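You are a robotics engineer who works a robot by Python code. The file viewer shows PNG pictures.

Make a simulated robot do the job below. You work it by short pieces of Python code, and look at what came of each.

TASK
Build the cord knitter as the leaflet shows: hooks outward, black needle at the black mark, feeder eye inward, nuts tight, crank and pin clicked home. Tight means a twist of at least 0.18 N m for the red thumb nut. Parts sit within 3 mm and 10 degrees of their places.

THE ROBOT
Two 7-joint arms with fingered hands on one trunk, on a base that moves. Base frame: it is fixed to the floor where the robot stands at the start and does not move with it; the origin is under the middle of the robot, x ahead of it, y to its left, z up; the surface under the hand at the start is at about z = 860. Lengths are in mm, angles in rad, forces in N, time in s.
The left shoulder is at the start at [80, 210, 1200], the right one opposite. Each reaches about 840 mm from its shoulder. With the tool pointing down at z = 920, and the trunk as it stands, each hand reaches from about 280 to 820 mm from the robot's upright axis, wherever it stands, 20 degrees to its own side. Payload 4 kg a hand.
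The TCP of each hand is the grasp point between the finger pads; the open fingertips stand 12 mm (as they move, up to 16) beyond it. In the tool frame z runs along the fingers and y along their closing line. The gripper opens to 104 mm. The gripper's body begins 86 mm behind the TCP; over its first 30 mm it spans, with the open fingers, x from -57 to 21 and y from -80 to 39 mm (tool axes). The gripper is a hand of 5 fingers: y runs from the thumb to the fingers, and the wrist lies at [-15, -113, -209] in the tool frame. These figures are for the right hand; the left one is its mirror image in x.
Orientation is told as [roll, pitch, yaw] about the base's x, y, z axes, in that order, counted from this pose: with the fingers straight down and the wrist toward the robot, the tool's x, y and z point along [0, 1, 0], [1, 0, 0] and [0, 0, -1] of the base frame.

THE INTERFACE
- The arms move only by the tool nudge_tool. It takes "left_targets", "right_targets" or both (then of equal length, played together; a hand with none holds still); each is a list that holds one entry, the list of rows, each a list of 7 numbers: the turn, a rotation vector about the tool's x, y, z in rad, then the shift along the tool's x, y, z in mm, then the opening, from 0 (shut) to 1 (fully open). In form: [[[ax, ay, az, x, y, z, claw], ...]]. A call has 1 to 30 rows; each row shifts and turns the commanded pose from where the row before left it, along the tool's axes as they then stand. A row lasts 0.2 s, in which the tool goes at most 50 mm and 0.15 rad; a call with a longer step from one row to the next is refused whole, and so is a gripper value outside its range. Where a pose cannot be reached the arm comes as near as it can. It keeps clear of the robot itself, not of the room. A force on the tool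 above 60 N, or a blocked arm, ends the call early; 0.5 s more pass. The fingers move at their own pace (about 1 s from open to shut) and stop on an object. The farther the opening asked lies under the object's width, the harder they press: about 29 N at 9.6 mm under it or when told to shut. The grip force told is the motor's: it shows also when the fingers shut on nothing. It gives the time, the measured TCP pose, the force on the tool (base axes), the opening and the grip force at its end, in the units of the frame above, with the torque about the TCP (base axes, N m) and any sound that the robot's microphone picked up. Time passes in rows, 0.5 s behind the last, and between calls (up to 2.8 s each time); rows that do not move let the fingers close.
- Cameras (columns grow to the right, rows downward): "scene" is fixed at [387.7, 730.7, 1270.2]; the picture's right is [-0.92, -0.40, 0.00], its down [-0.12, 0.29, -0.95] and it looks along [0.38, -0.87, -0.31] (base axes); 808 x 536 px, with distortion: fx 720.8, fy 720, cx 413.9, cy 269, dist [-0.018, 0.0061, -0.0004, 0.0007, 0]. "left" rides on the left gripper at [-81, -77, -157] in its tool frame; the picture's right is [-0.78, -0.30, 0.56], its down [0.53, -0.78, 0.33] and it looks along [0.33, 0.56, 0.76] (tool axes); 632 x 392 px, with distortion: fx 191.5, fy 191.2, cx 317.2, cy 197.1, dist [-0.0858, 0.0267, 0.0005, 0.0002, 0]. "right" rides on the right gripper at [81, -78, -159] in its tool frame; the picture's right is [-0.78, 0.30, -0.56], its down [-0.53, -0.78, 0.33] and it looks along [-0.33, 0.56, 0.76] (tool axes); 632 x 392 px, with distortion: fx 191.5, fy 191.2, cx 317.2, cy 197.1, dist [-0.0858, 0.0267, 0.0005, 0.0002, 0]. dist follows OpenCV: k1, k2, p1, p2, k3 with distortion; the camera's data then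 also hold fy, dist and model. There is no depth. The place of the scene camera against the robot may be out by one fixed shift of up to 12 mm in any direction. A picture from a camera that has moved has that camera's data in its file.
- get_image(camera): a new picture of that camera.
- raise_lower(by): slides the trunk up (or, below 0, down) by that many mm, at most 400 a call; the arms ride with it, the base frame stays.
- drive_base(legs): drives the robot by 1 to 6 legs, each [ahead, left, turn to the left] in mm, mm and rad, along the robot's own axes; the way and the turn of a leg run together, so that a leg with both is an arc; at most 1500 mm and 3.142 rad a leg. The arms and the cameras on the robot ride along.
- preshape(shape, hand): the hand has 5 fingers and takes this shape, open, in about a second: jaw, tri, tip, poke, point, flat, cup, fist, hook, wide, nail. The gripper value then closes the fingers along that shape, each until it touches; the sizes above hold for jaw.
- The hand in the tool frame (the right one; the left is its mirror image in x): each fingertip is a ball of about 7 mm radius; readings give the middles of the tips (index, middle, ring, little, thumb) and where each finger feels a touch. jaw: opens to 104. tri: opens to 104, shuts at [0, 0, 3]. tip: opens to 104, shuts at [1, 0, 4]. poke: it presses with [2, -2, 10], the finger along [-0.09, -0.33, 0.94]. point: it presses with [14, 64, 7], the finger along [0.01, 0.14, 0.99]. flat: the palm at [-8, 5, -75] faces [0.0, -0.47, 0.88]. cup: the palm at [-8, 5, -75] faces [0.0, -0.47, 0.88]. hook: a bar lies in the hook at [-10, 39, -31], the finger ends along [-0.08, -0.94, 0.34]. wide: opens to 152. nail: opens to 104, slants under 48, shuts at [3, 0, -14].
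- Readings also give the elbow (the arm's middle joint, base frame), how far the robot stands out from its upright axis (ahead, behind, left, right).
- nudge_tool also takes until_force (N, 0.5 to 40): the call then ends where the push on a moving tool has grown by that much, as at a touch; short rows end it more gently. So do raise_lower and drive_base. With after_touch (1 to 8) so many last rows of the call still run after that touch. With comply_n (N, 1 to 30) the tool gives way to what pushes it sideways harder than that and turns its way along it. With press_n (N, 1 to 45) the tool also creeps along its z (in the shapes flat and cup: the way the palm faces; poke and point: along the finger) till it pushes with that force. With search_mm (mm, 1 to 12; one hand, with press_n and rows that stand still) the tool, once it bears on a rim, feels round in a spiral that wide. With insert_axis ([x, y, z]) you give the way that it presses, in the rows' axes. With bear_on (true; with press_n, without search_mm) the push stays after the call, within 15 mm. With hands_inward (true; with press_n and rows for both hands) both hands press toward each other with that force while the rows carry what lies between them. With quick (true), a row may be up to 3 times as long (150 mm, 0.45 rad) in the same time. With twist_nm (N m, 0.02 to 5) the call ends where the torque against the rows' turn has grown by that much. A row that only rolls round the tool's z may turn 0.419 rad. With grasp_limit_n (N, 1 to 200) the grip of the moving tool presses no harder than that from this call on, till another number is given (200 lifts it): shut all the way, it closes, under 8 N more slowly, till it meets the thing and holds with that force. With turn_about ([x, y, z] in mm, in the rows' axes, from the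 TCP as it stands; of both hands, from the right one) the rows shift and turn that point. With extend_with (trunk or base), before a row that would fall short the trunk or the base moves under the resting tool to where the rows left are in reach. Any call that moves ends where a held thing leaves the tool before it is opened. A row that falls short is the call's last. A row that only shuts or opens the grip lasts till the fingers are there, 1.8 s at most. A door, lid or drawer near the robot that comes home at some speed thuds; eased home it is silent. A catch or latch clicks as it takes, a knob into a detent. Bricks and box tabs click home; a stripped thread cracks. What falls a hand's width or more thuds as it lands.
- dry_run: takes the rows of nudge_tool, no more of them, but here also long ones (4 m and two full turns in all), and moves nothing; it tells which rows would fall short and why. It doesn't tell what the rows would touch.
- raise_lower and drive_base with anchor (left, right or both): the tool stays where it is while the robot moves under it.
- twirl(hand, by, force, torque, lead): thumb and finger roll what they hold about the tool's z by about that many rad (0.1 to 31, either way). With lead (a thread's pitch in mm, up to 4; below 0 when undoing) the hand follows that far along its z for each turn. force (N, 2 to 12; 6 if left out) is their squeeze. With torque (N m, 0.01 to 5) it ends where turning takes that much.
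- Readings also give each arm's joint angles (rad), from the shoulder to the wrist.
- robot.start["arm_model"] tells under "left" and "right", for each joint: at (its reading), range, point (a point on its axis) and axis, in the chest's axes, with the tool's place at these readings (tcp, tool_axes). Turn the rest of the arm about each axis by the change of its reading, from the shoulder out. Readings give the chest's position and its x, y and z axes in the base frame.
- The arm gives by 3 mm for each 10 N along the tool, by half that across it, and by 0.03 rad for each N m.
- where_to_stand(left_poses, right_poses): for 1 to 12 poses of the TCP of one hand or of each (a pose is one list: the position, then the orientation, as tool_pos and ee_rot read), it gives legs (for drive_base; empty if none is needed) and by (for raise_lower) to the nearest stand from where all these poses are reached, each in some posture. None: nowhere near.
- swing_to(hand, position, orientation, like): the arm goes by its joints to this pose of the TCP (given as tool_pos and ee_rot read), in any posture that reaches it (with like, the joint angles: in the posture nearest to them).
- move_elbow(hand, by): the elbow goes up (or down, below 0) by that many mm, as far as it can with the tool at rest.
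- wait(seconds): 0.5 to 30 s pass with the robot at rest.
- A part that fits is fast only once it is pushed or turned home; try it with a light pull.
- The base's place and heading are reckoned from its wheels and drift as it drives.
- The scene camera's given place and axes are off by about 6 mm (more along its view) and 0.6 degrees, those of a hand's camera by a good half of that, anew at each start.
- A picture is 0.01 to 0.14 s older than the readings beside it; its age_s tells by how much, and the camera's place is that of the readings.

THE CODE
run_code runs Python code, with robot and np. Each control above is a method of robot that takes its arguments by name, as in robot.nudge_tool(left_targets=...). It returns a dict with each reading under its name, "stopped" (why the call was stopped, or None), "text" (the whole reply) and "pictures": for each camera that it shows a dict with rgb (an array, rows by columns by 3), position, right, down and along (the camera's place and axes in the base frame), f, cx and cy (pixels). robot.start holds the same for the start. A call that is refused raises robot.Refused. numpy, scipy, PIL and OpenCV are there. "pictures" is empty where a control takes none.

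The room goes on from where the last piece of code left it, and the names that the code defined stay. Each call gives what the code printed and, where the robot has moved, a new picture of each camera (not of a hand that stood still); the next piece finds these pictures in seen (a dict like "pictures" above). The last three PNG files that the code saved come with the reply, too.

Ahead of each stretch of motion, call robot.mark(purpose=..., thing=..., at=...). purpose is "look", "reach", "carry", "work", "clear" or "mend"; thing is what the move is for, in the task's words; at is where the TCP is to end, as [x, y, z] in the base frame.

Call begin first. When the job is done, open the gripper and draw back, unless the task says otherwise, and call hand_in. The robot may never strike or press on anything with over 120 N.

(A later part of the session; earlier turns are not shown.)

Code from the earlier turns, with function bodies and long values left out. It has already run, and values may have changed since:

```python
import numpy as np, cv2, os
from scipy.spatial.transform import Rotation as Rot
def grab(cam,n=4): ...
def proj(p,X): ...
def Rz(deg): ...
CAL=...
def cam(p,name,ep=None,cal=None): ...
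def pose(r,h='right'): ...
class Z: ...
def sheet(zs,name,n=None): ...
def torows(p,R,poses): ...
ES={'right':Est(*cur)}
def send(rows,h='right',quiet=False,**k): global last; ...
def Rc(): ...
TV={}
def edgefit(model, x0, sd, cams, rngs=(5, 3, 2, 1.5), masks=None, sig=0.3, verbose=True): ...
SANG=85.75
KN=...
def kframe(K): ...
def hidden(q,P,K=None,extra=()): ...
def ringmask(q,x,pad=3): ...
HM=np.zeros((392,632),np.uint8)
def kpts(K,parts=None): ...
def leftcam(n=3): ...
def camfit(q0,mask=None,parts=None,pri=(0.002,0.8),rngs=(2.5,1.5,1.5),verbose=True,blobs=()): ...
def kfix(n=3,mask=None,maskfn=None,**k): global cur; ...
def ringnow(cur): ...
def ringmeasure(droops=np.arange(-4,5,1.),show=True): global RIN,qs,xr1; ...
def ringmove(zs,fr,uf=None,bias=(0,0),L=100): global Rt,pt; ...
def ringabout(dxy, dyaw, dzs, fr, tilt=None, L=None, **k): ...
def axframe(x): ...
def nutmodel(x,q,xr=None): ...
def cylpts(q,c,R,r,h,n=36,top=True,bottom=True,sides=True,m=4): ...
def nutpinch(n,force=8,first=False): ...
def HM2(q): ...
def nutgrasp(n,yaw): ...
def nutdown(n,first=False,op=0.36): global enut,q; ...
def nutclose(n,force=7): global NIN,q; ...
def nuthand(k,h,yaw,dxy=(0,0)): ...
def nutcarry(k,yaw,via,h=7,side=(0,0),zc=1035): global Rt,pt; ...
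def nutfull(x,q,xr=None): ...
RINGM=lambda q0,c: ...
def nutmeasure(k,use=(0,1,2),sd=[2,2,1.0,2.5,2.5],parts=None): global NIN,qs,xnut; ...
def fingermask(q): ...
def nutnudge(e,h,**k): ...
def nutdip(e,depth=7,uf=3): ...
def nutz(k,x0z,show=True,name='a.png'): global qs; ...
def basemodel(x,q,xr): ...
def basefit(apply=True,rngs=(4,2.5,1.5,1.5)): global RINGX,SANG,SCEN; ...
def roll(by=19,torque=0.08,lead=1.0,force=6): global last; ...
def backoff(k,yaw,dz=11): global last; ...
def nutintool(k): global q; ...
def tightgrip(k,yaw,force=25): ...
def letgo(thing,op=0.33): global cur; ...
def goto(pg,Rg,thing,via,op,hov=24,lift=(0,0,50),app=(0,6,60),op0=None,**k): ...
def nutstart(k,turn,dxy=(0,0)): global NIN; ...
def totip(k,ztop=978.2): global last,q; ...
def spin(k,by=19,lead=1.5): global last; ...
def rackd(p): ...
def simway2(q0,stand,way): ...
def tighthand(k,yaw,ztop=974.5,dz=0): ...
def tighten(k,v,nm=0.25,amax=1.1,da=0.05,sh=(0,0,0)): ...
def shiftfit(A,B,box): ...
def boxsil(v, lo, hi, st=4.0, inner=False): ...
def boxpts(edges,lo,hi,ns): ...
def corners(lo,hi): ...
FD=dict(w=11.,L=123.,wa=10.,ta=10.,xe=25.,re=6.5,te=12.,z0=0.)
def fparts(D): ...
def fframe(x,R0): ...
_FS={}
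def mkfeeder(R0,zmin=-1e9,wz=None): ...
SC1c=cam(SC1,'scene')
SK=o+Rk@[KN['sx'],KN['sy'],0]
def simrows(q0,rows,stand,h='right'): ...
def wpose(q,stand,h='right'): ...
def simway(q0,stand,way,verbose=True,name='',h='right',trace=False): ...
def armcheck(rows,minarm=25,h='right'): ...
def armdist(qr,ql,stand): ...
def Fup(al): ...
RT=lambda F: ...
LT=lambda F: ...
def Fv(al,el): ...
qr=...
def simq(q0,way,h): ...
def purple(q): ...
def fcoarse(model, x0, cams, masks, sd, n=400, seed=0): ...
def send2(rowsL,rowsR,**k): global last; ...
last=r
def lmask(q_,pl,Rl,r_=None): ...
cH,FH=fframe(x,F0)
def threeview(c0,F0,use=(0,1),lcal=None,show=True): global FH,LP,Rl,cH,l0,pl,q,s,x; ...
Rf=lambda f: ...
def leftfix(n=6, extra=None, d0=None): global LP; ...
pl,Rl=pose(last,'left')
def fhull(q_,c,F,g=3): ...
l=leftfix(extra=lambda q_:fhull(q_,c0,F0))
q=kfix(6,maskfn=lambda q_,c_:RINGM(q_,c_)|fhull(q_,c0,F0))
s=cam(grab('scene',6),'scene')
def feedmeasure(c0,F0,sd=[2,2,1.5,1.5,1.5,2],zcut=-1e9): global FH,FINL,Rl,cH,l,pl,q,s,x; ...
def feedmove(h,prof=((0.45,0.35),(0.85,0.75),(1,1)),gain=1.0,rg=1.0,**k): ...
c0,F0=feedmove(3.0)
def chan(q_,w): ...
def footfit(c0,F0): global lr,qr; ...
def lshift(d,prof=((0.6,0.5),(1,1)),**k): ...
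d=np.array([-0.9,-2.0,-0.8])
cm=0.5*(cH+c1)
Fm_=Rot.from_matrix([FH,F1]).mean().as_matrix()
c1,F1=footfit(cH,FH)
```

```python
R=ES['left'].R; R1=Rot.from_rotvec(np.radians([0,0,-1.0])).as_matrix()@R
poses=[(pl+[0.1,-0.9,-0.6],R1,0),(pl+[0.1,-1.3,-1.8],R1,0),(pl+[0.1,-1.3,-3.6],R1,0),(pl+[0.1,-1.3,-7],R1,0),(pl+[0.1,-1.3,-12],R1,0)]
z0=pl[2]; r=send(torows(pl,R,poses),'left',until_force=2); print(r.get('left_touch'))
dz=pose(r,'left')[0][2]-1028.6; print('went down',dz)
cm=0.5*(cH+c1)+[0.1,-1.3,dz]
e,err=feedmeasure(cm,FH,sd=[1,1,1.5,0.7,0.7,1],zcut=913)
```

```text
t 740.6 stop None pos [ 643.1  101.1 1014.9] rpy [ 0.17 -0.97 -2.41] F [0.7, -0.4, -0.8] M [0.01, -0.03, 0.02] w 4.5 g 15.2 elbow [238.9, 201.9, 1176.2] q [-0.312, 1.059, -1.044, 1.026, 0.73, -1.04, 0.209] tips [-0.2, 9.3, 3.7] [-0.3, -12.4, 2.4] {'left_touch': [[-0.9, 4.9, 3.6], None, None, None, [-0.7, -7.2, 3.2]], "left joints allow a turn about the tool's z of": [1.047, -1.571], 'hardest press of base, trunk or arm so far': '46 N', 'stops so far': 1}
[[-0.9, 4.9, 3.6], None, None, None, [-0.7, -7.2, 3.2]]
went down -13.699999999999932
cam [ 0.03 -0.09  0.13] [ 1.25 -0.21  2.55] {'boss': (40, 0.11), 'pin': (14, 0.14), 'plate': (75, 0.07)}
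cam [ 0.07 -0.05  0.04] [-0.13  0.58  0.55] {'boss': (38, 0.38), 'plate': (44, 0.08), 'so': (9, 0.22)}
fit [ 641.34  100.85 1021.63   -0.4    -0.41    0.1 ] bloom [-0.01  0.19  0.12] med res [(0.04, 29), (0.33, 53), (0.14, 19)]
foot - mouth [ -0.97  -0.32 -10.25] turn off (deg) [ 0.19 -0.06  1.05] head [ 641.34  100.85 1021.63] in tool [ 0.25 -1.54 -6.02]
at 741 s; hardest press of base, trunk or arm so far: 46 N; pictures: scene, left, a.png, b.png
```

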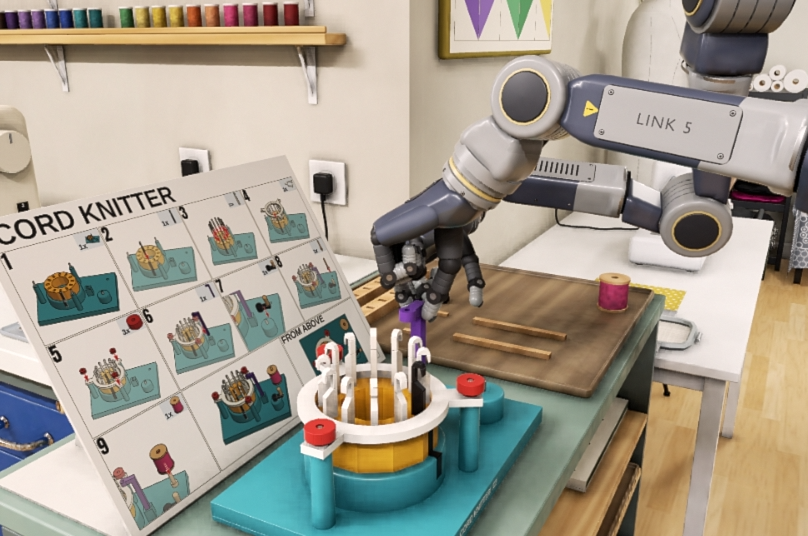

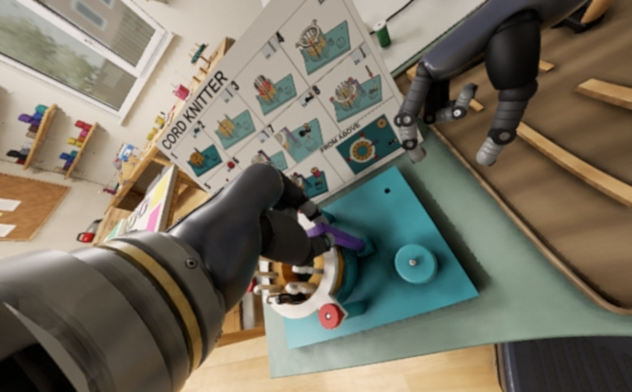

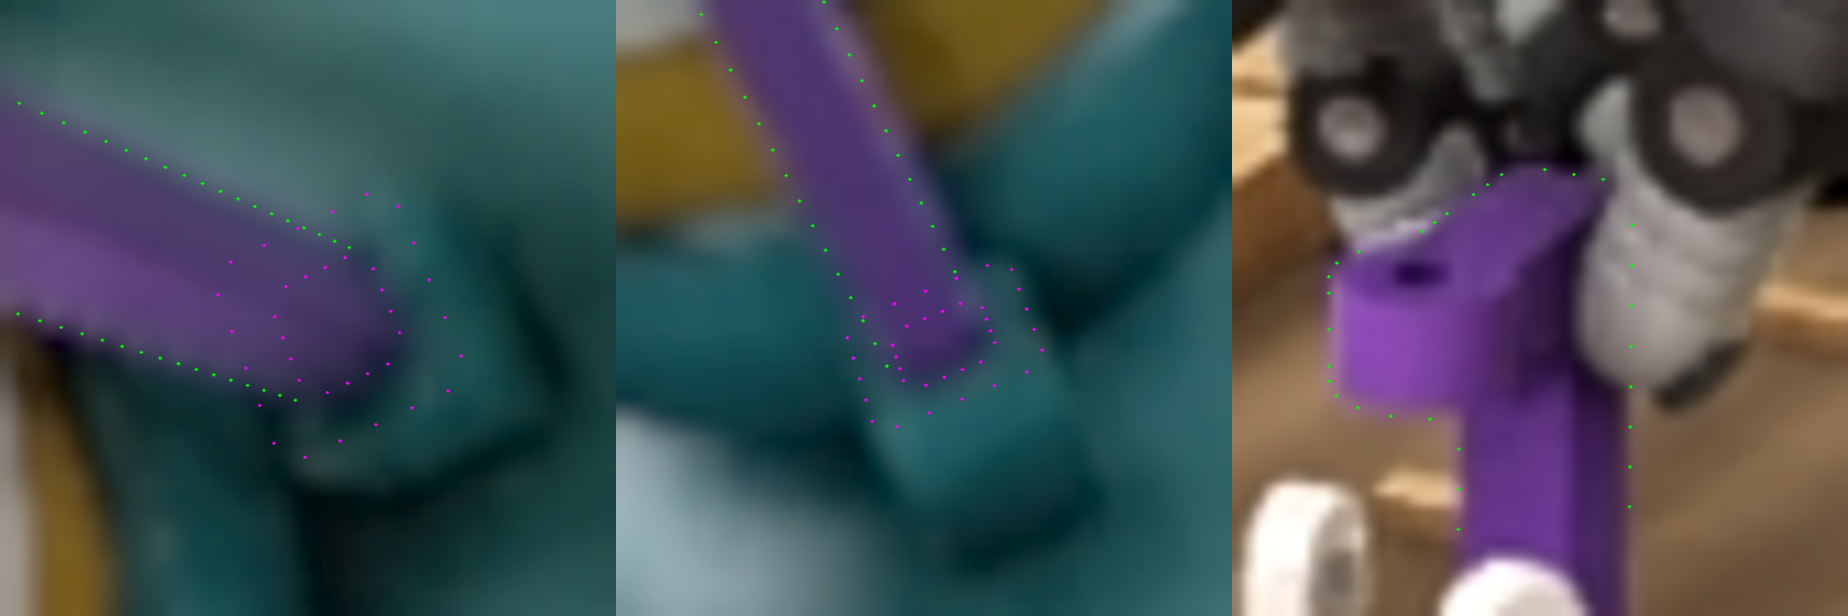

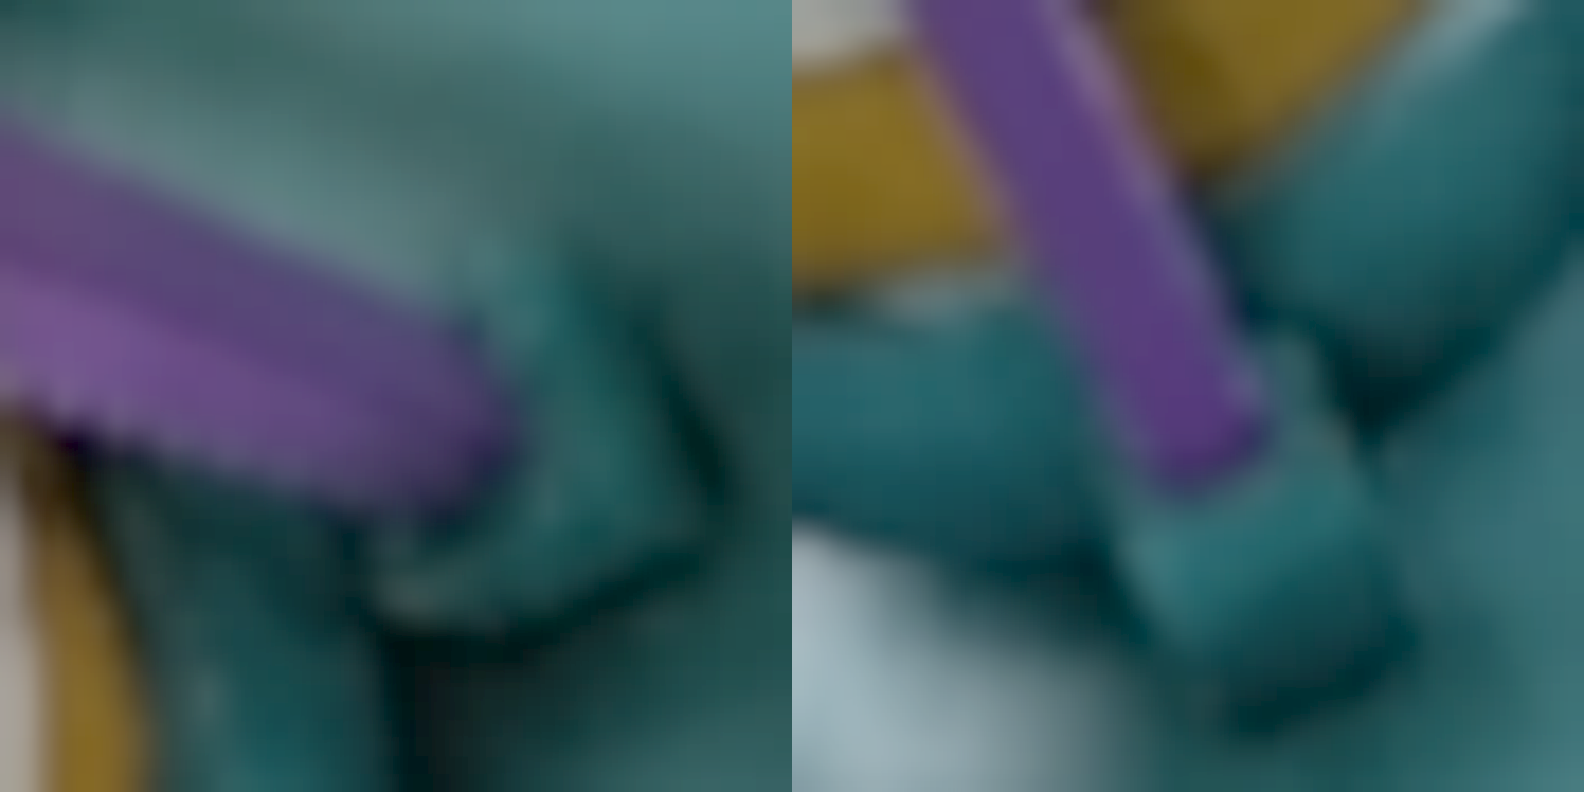

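```python
robot.mark(purpose='work',thing='purple feeder',at=(pl-[0,0,18]).tolist())
R=ES['left'].R; zr=pose(last,'left')[0][2]
poses=[(pl+[0.4*min(1,z/8),0.3*min(1,z/8),-z],R,0) for z in (4,8.5,13,16,18.5,21,23.5)]
r=send(torows(pl,R,poses),'left',until_force=5); print(r.get('left_touch'),r.get('sound'))
dz=pose(r,'left')[0][2]-zr; print('went down',dz)
e,err=feedmeasure(cH+[0.4,0.3,dz],FH,sd=[1,1,1.5,0.7,0.7,1],zcut=913)
sheet([Z(s,cH,(50,50),8),Z(q,cH-[0,0,40],(60,60),7)],'b.png')
```

```text
t 742.7 stop stopped in row 7 (left hand): the force on the tool changed by as much as was asked; the commanded pose now lies on the row's line, as far along as the tool got pos [645.2 101.9 996.3] rpy [ 0.34 -1.15 -2.41] F [0.4, 0.3, 1.3] M [-0.04, 0.01, 0.01] w 4.5 g 15.5 elbow [237.2, 199.1, 1169.3] q [-0.312, 1.045, -1.073, 0.998, 0.735, -0.988, 0.208] tips [-0.2, 9.3, 3.7] [0.0, -11.6, 3.2] {'left_touch': [[-1.3, 5.3, 4.4], None, None, None, [-1.3, -6.5, 2.5]], "left joints allow a turn about the tool's z of": [1.047, -1.571], 'hardest press of base, trunk or arm so far': '46 N', 'stops so far': 1, 'stopped in row 7 (left hand)': "the force on the tool changed by as much as was asked; the commanded pose now lies on the row's line, as far along as the tool got"}
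[[-1.3, 5.3, 4.4], None, None, None, [-1.3, -6.5, 2.5]] None
went down -18.600000000000023
cam [0.04 0.02 0.14] [ 1.52 -0.96  0.08] {'boss': (40, 0.17), 'pin': (14, 0.09), 'plate': (75, 0.09)}
cam [ 0.07 -0.05  0.02] [-0.08  0.7   0.47] {'boss': (38, 0.44), 'plate': (44, 0.08), 'so': (9, 0.3)}
fit [ 642.78  101.48 1004.42    0.23   -0.47    0.36] bloom [ 0.04 -0.02 -0.06] med res [(0.12, 22), (0.34, 39), (0.34, 15)]
foot - mouth [  1.46   0.81 -27.46] turn off (deg) [ 0.42 -0.53  1.41] head [ 642.78  101.48 1004.42] in tool [-0.   -1.09 -6.  ]
at 743 s; hardest press of base, trunk or arm so far: 46 N; pictures: scene, left, a.png, b.png
```

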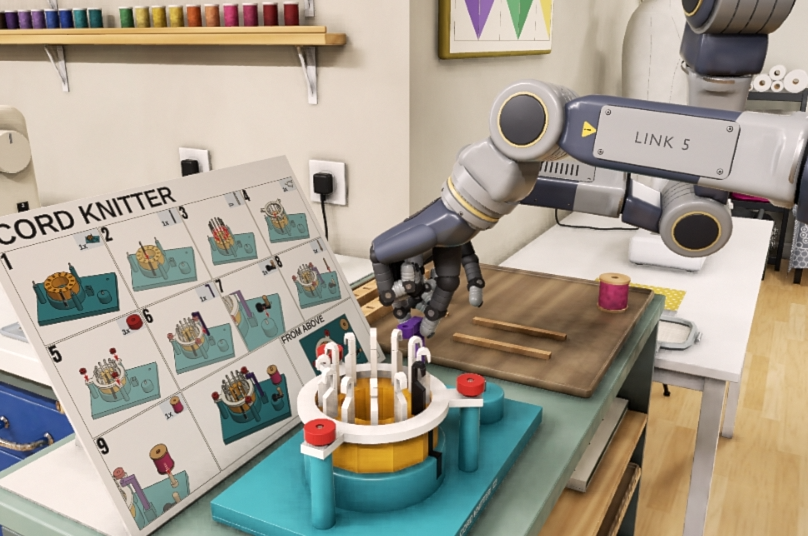

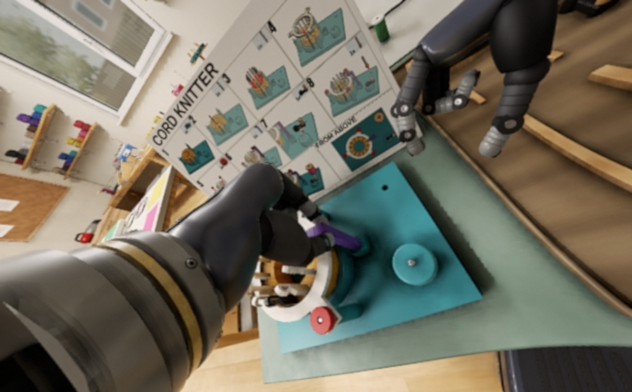

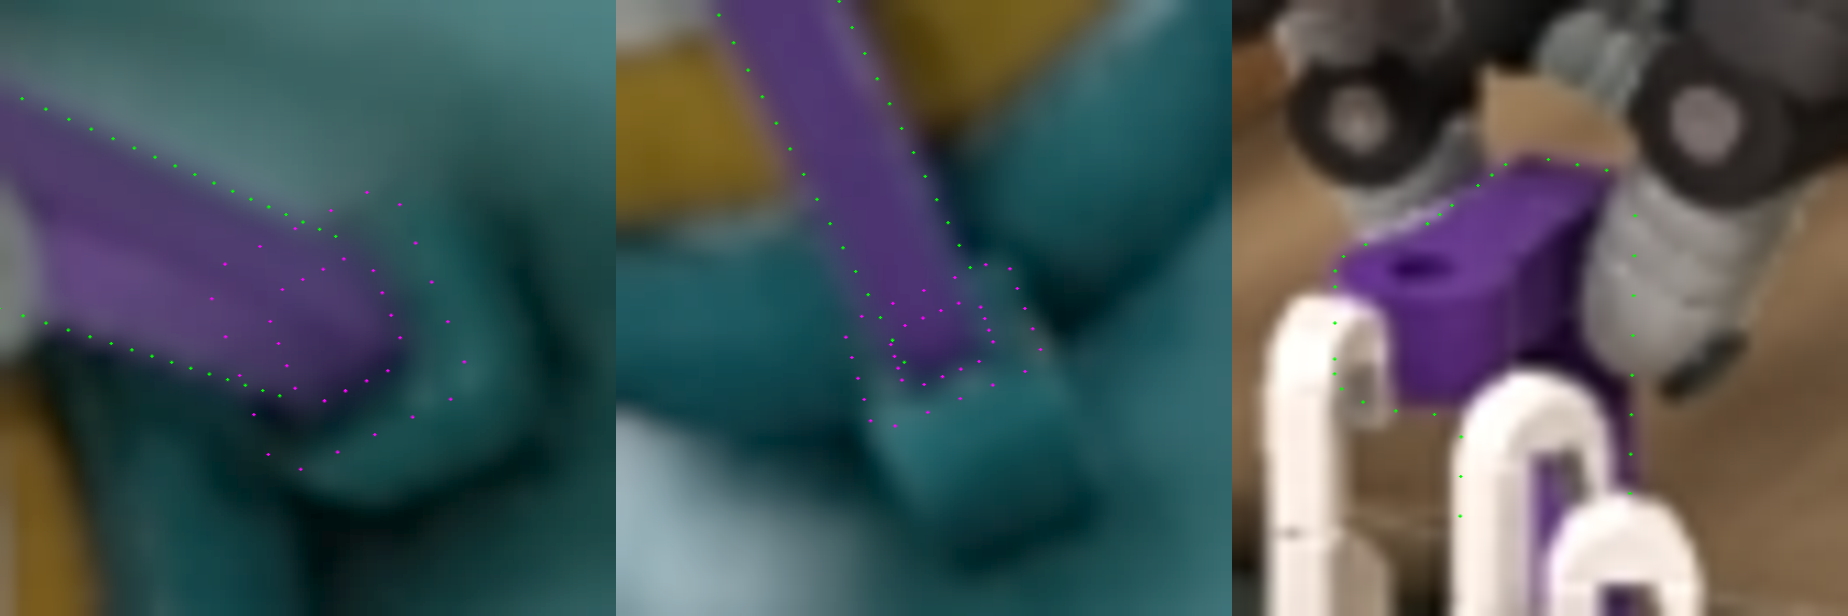

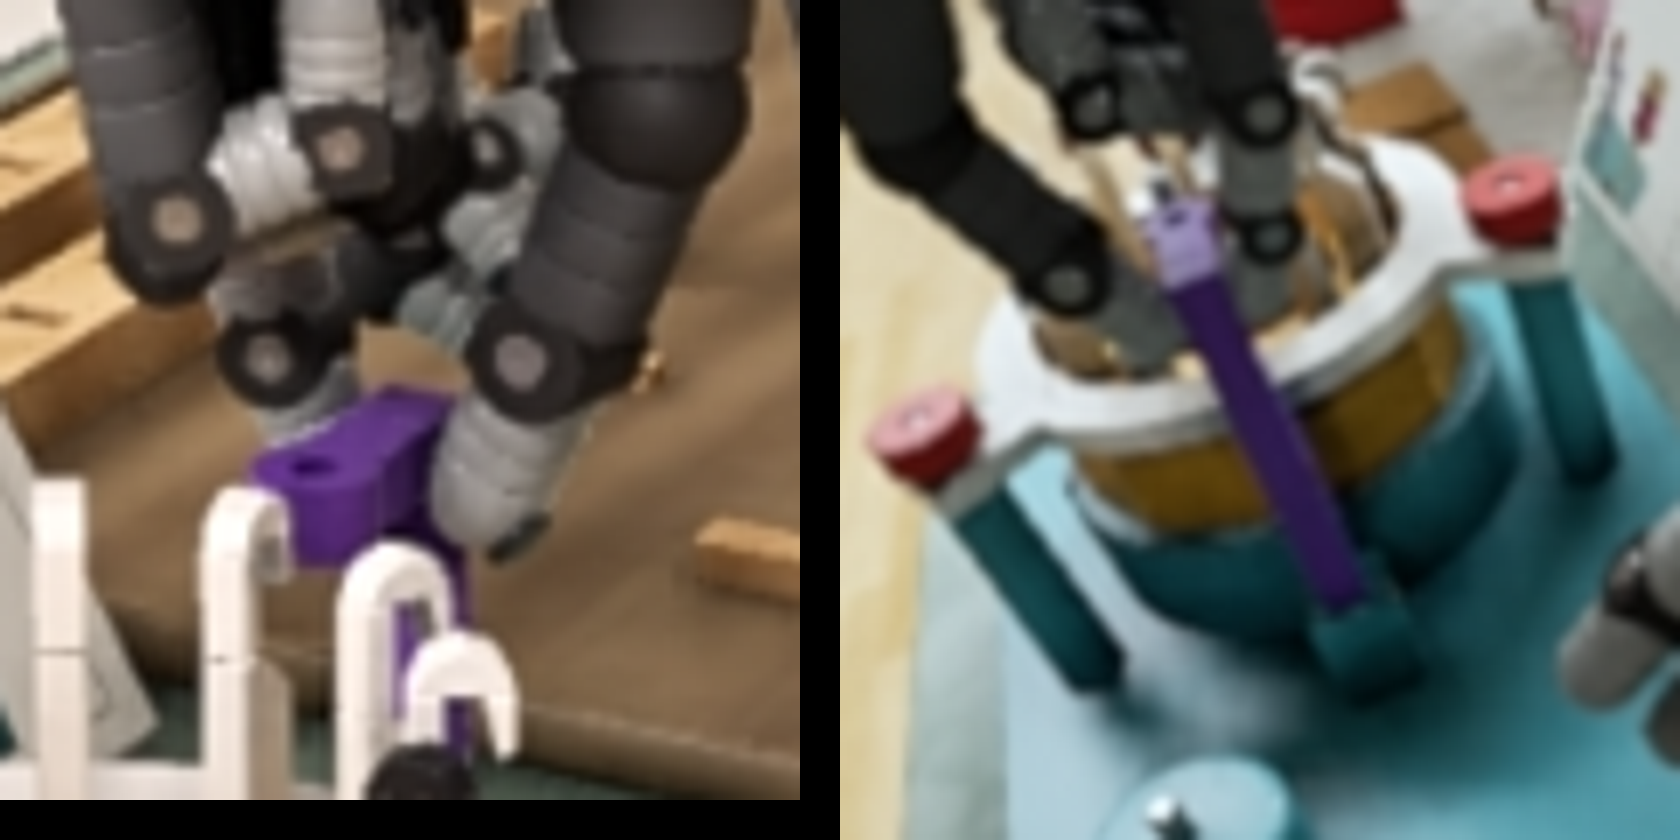

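```python
def leafview(q_,b0,b1,a0,a1,res=0.3):
    A=CAL['L']['lfBR']; up=CAL['L']['lfTR']-A; H=np.linalg.norm(up); up=up/H; w=np.array([0.09,0.996,0]); w=w-up*(w@up); w/=np.linalg.norm(w)
    Aa,Bb=np.meshgrid(np.arange(a1,a0,-res),np.arange(b1,b0,-res),indexing='ij'); W=A+Aa.reshape(-1,1)*up+Bb.reshape(-1,1)*w; uv=proj(q_,W)
    return cv2.remap(q_['rgb'],uv[:,0].reshape(Aa.shape).astype('f4'),uv[:,1].reshape(Aa.shape).astype('f4'),cv2.INTER_CUBIC)
s=cam(grab('scene',12),'scene')
sheet([leafview(s,0,430,0,200,0.235)],'a.png'); sheet([leafview(cam(grab('right',10),'right'),0,330,0,200,0.235)],'b.png'); sheet([leafview(TV['k1end'],0,330,0,200,0.235)],'c.png')
```

```text
at 743 s; hardest press of base, trunk or arm so far: 46 N; pictures: a.png, b.png, c.png
```

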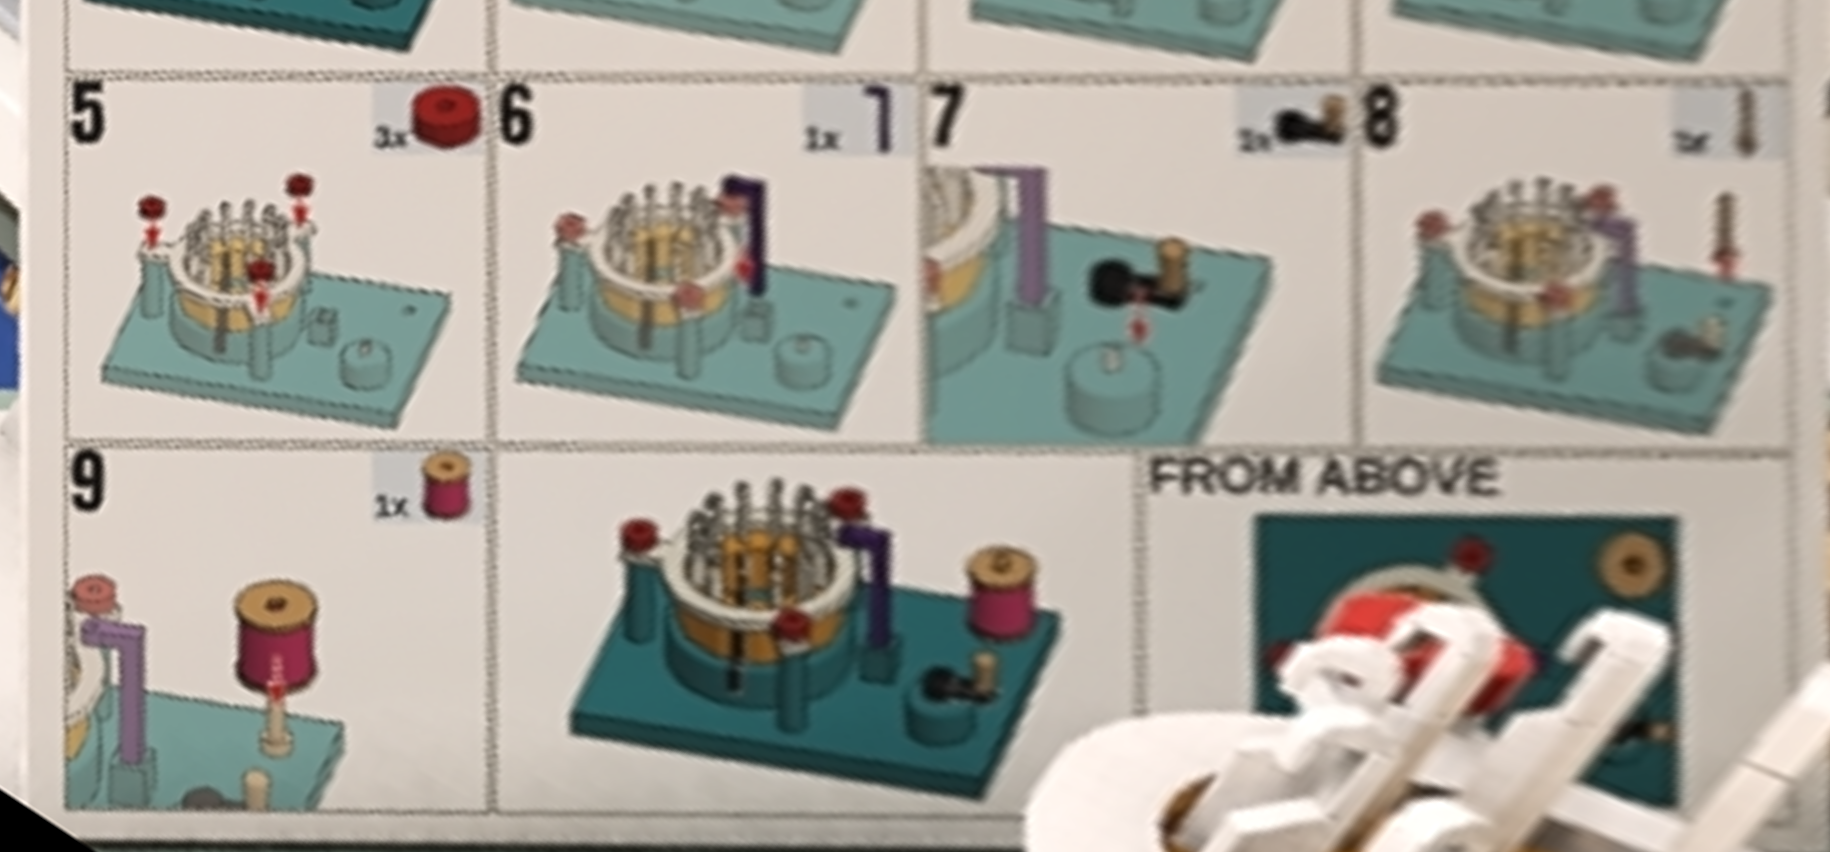

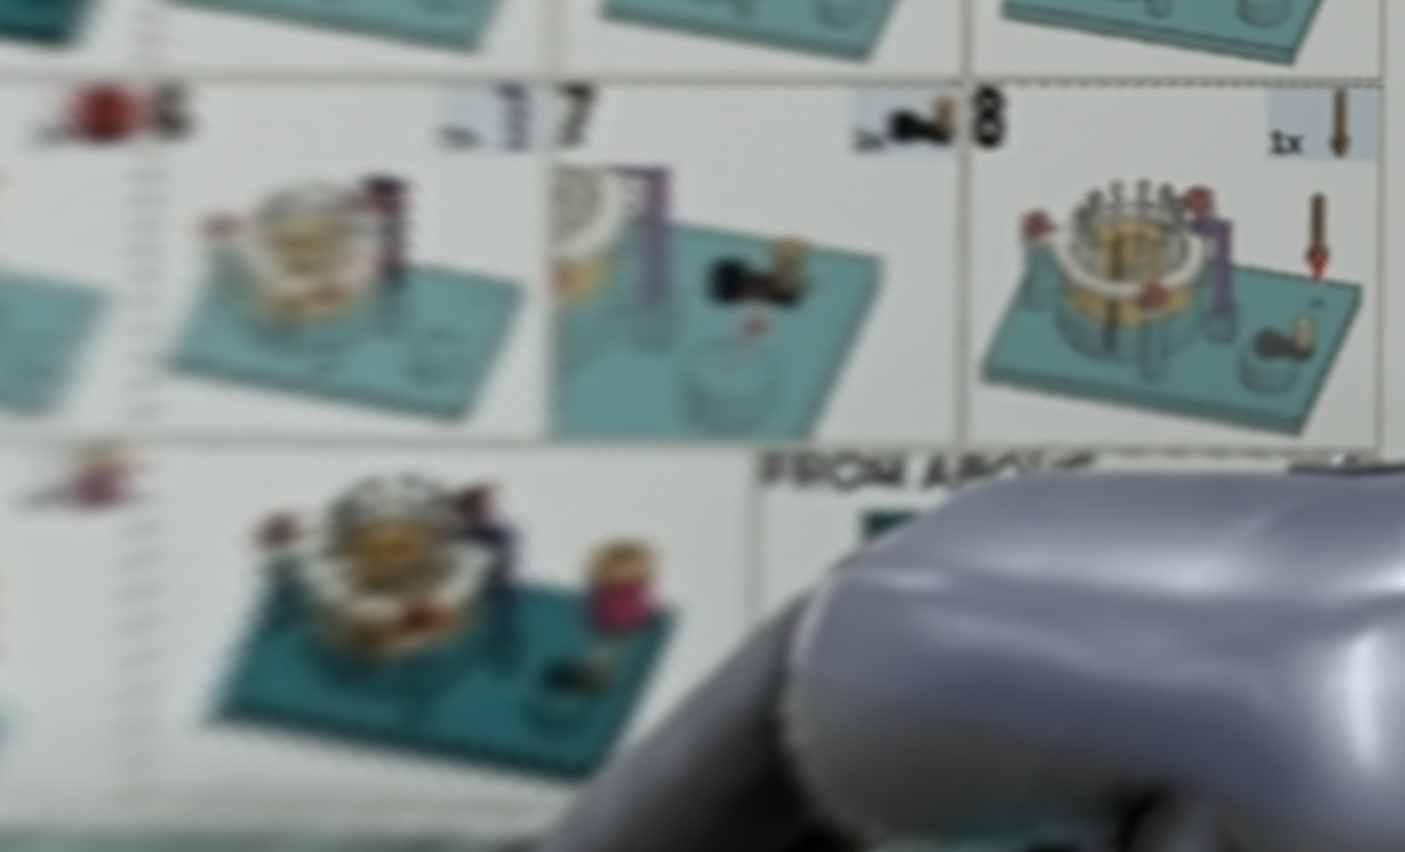

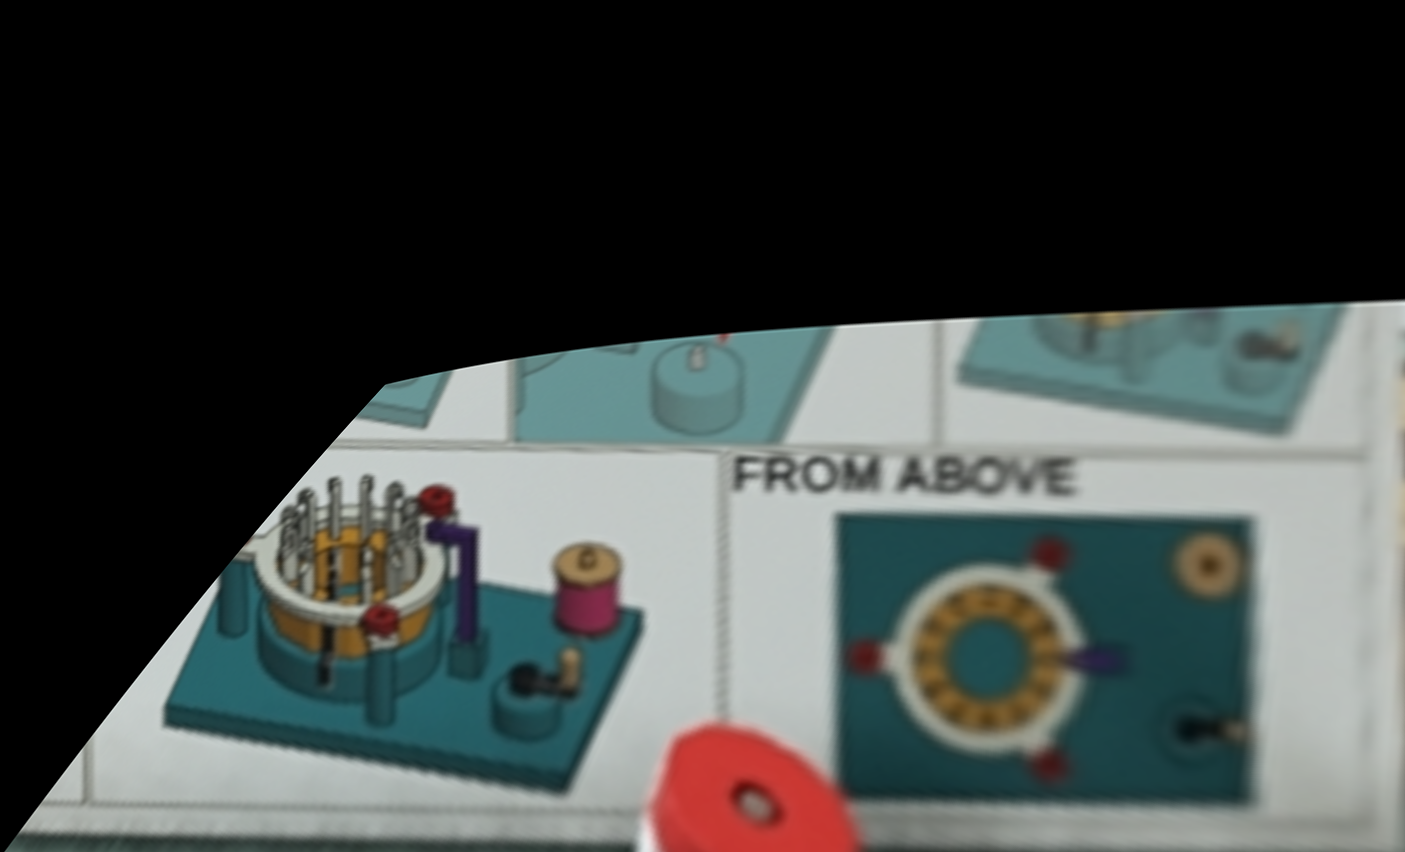

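```python
o,Rk=kframe(KN); SH=o+Rk@[KN['bx'],KN['by'],0]; SH[2]=921.7; PH=o+Rk@[KN['px'],KN['py'],0]; PH[2]=KN['zp']; print(SH,PH)
sheet([Z(s,SH-[0,0,5],(14,14),16),Z(l,SH-[0,0,5],(14,14),16),Z(q,SH-[0,0,5],(14,14),16),Z(TV['k1end'],SH-[0,0,5],(14,14),16)],'a.png')
CK=np.array([770,-307,885.])
sheet([Z(TV['nut2h'],CK,(42,42),7,gain=1.6),Z(TV['F5p'],CK,(42,42),7,gain=1.6),Z(TV['nut3d'],CK,(42,42),7,gain=1.6),Z(TV['nut2d'],CK,(42,42),7,gain=1.6),Z(SC1c,CK,(21,21),14,gain=1.6),Z(TV['fd'],CK,(70,70),4,gain=1.6)],'b.png',3)
```

```text
[588.    49.77 921.7 ] [706.02  25.68 882.25]
at 743 s; hardest press of base, trunk or arm so far: 46 N; pictures: a.png, b.png
```

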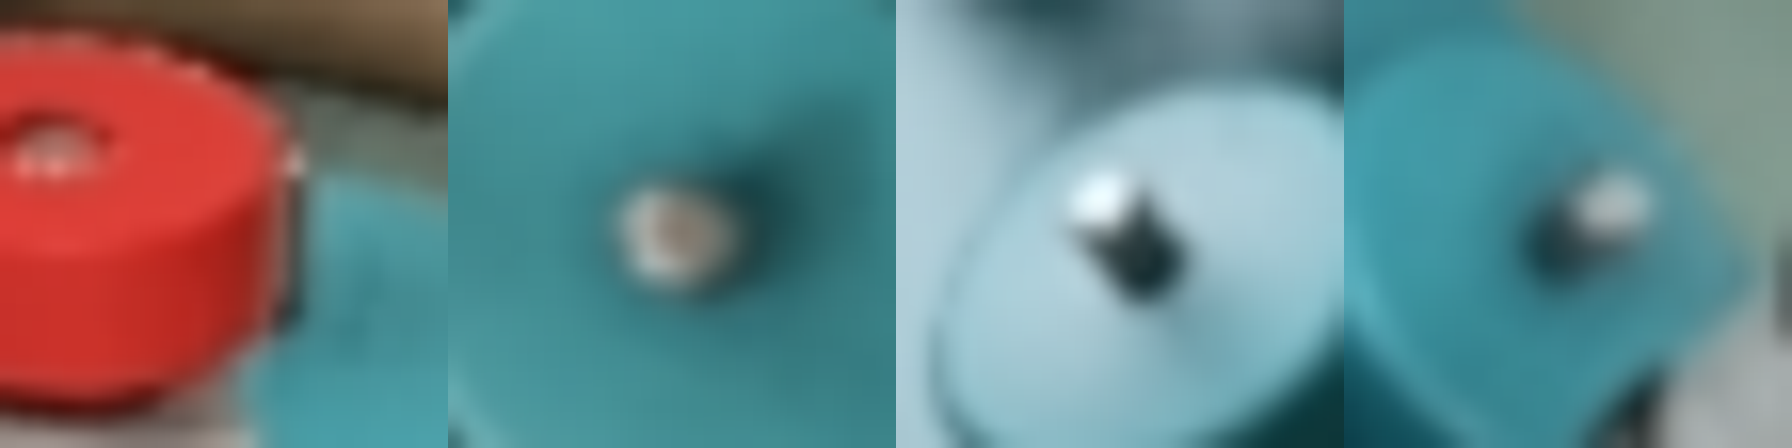

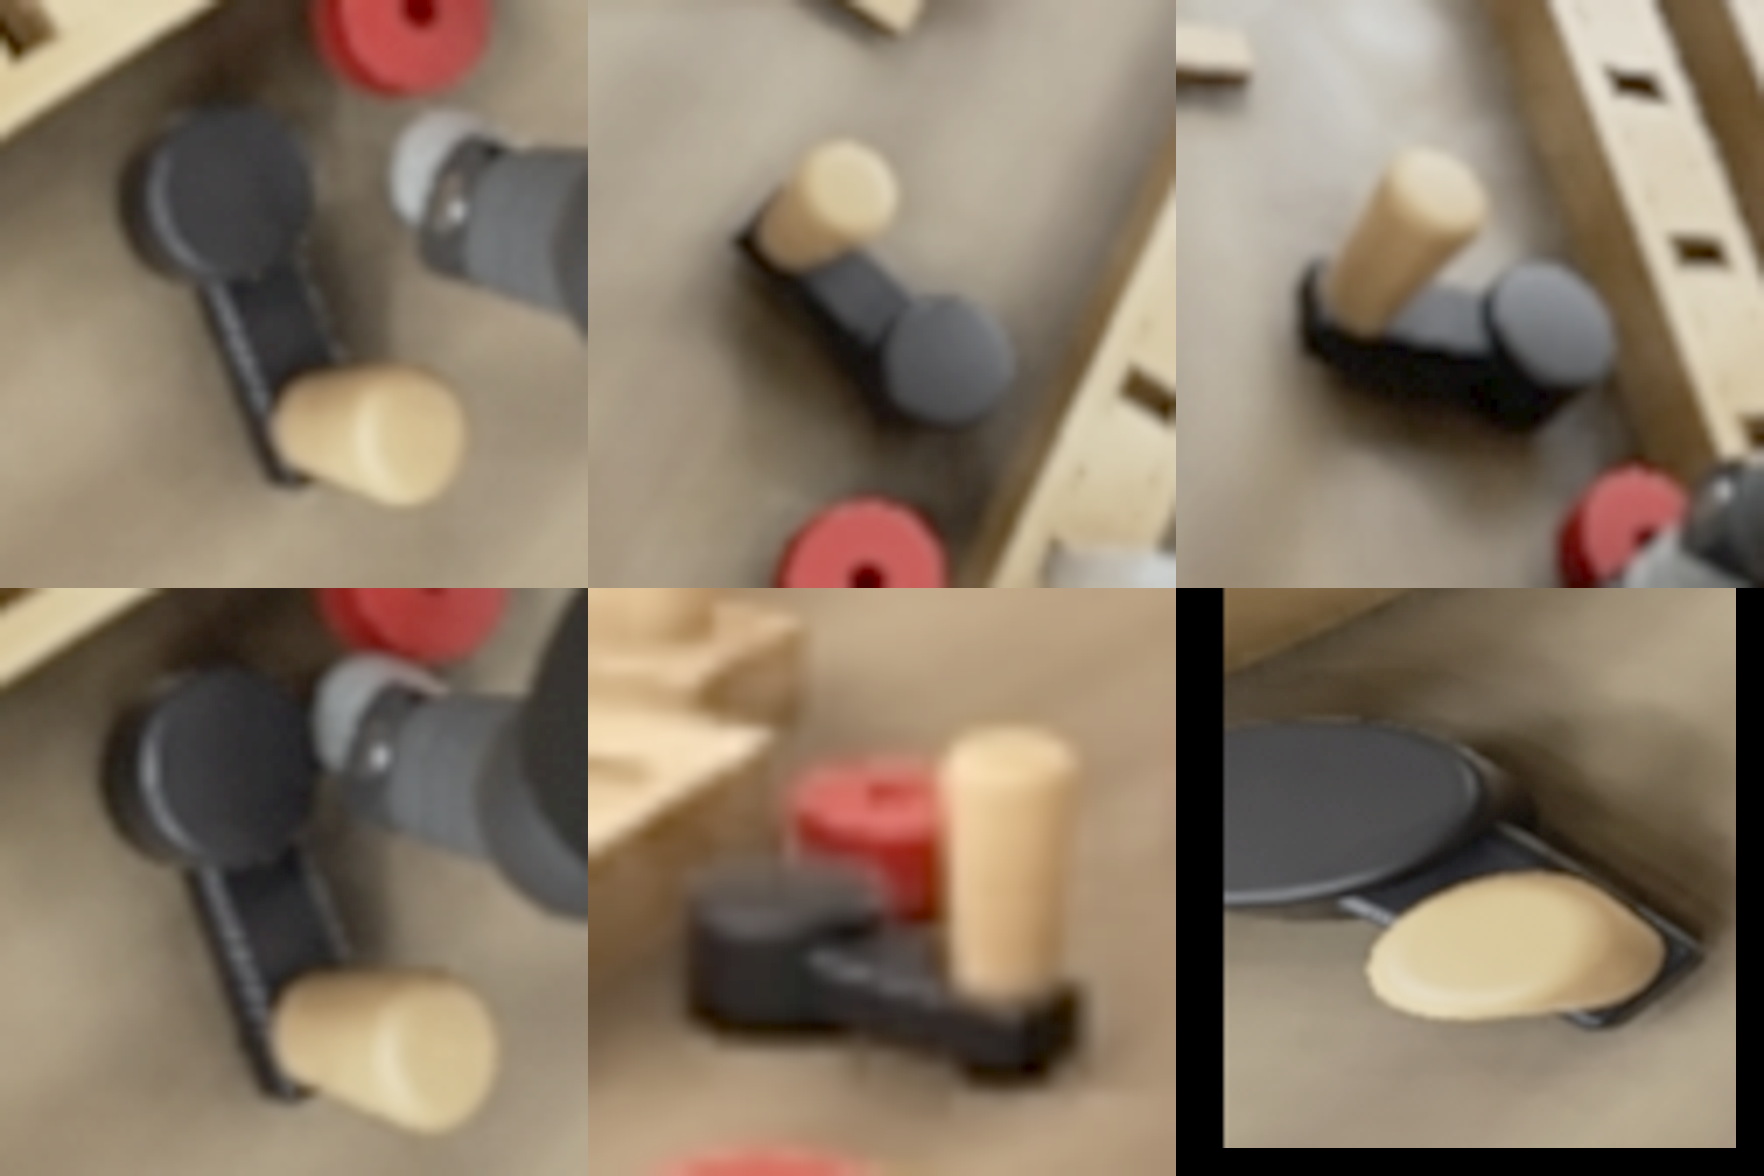

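```python
CD=dict(r=11.,h=14.,za=-3.,ta=8.,wa=12.,la=39.,xh=32.,zh=25.,r1=7.,r0=6.); CKK=list(CD)
def cparts(x,q,R0,D):
    c,R=fframe(x,R0); a=cylpts(q,c,R,D['r'],D['h'],28,True,True,True,3)
    ch=c+R@[D['xh'],0,D['zh']]; hh=D['zh']-D['za']; b=cylpts(q,ch,R,D['r1'],hh,20,True,False,True,6)
    loc=(b[0]-ch)@R; f=1+(D['r0']/D['r1']-1)*(-loc[:,2]/hh); b=(ch+(loc*np.c_[f,f,np.ones(len(f))])@R.T,b[1])
    lo,hi=(D['r']*0.8,-D['wa']/2,D['za']-D['ta']),(D['la'],D['wa']/2,D['za'])
    return c,R,a,b,lo,hi,ch,hh
def mkcrank(R0,wz=-1e9):
    def model(x,q,xr=None):
        xr=x if xr is None else xr; gd=lambda x:(dict(zip(CKK,x[6:])) if len(x)>6 else CD); key=('c',id(q),tuple(np.round(xr,6)),id(R0),wz)
        def pts(x,E):
            c,R,a,b,lo,hi,ch,hh=cparts(x,q,R0,gd(x)); m=boxpts(E,lo,hi,(7,3,2))
            return np.vstack([a[0],b[0],c+m[0]@R.T]),np.vstack([a[1],b[1],m[1]@R.T]),np.r_[np.zeros(len(a[0])),np.ones(len(b[0])),np.full(len(m[0]),2)]
        if key not in _FS:
            if len(_FS)>50: _FS.clear()
            D=gd(xr); c,R,a,b,lo,hi,ch,hh=cparts(xr,q,R0,D); E=boxsil(R.T@(q['position']-c),lo,hi); P,T,part=pts(xr,E); U=proj(q,P); t=np.linspace(0,2*np.pi,24); u=np.c_[np.cos(t),np.sin(t),0*t]
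            H=[np.vstack([D['r']*u,D['r']*u-[0,0,D['h']]]),np.vstack([D['r1']*u+[D['xh'],0,D['zh']],D['r0']*u+[D['xh'],0,D['za']]]),corners(lo,hi)]
            hulls=[cv2.convexHull(proj(q,c+X@R.T).astype('f4')) for X in H]; dist=np.array([[cv2.pointPolygonTest(h,(float(v[0]),float(v[1])),True) for h in hulls] for v in U])
            keep=np.array([(d[int(k)]<0.3 or k==2) and all(d[j]<-0.7 or (k==1) for j in range(3) if j!=k) for d,k in zip(dist,part)])&(P[:,2]>wz)
            U2=proj(q,P+0.1*T); sg=np.ones(len(P))
            for i in np.where(part<2)[0]:
                d=U2[i]-U[i]; o=U[i]-hulls[int(part[i])].reshape(-1,2).mean(0); sg[i]=-np.sign(o[0]*d[1]-o[1]*d[0])
            _FS[key]=(E,keep,sg)
        E,keep,sg=_FS[key]; P,T,part=pts(x,E); return P[keep],(T*sg[:,None])[keep]
    return model
RC0=Rz(163.); cm_=mkcrank(RC0); cams=[TV['nut2h'],TV['F5p'],TV['nut3d'],TV['nut3h'],TV['F5h'],SC1c]
def cmask(q_):
    a=q_['rgb'].astype(int); return cv2.dilate(((a[...,0]>a[...,1]*1.9)&(a[...,0]>60)).astype('u1'),np.ones((3,3),'u1'))
x0=np.r_[785,-311.5,882,0,0,0,[CD[k] for k in CKK]]; x0[3:6]=4*RC0[:,1]
XC=edgefit(cm_,x0,[2,2,2,5,5,4,1,2,2,2,2,3,3,3,1,1],cams,rngs=(3,2,1.5,1.2),masks=[cmask(c_) for c_ in cams]); print(dict(zip(CKK,XC[6:].round(1))))
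sheet([Z(c_,CK,(h,h),sc,gain=1.6).dot(cm_(XC,c_)[0],(0,255,0),1) for c_,h,sc in zip(cams,(42,42,42,42,42,21),(7,7,7,7,7,14))],'b.png',3)
```

```text
fit [ 784.7  -310.92  882.4     0.61   -3.85   -3.5    11.5    14.99   -2.45    9.57    9.01   39.66   31.23   25.42    6.86    6.09] bloom [-0.2   0.14  0.21 -0.1   0.04 -0.13] med res [(0.31, 49), (0.24, 51), (0.35, 55), (0.22, 56), (0.29, 50), (0.36, 42)]
{'r': np.float64(11.5), 'h': np.float64(15.0), 'za': np.float64(-2.5), 'ta': np.float64(9.6), 'wa': np.float64(9.0), 'la': np.float64(39.7), 'xh': np.float64(31.2), 'zh': np.float64(25.4), 'r1': np.float64(6.9), 'r0': np.float64(6.1)}
at 743 s; hardest press of base, trunk or arm so far: 46 N; pictures: b.png
```

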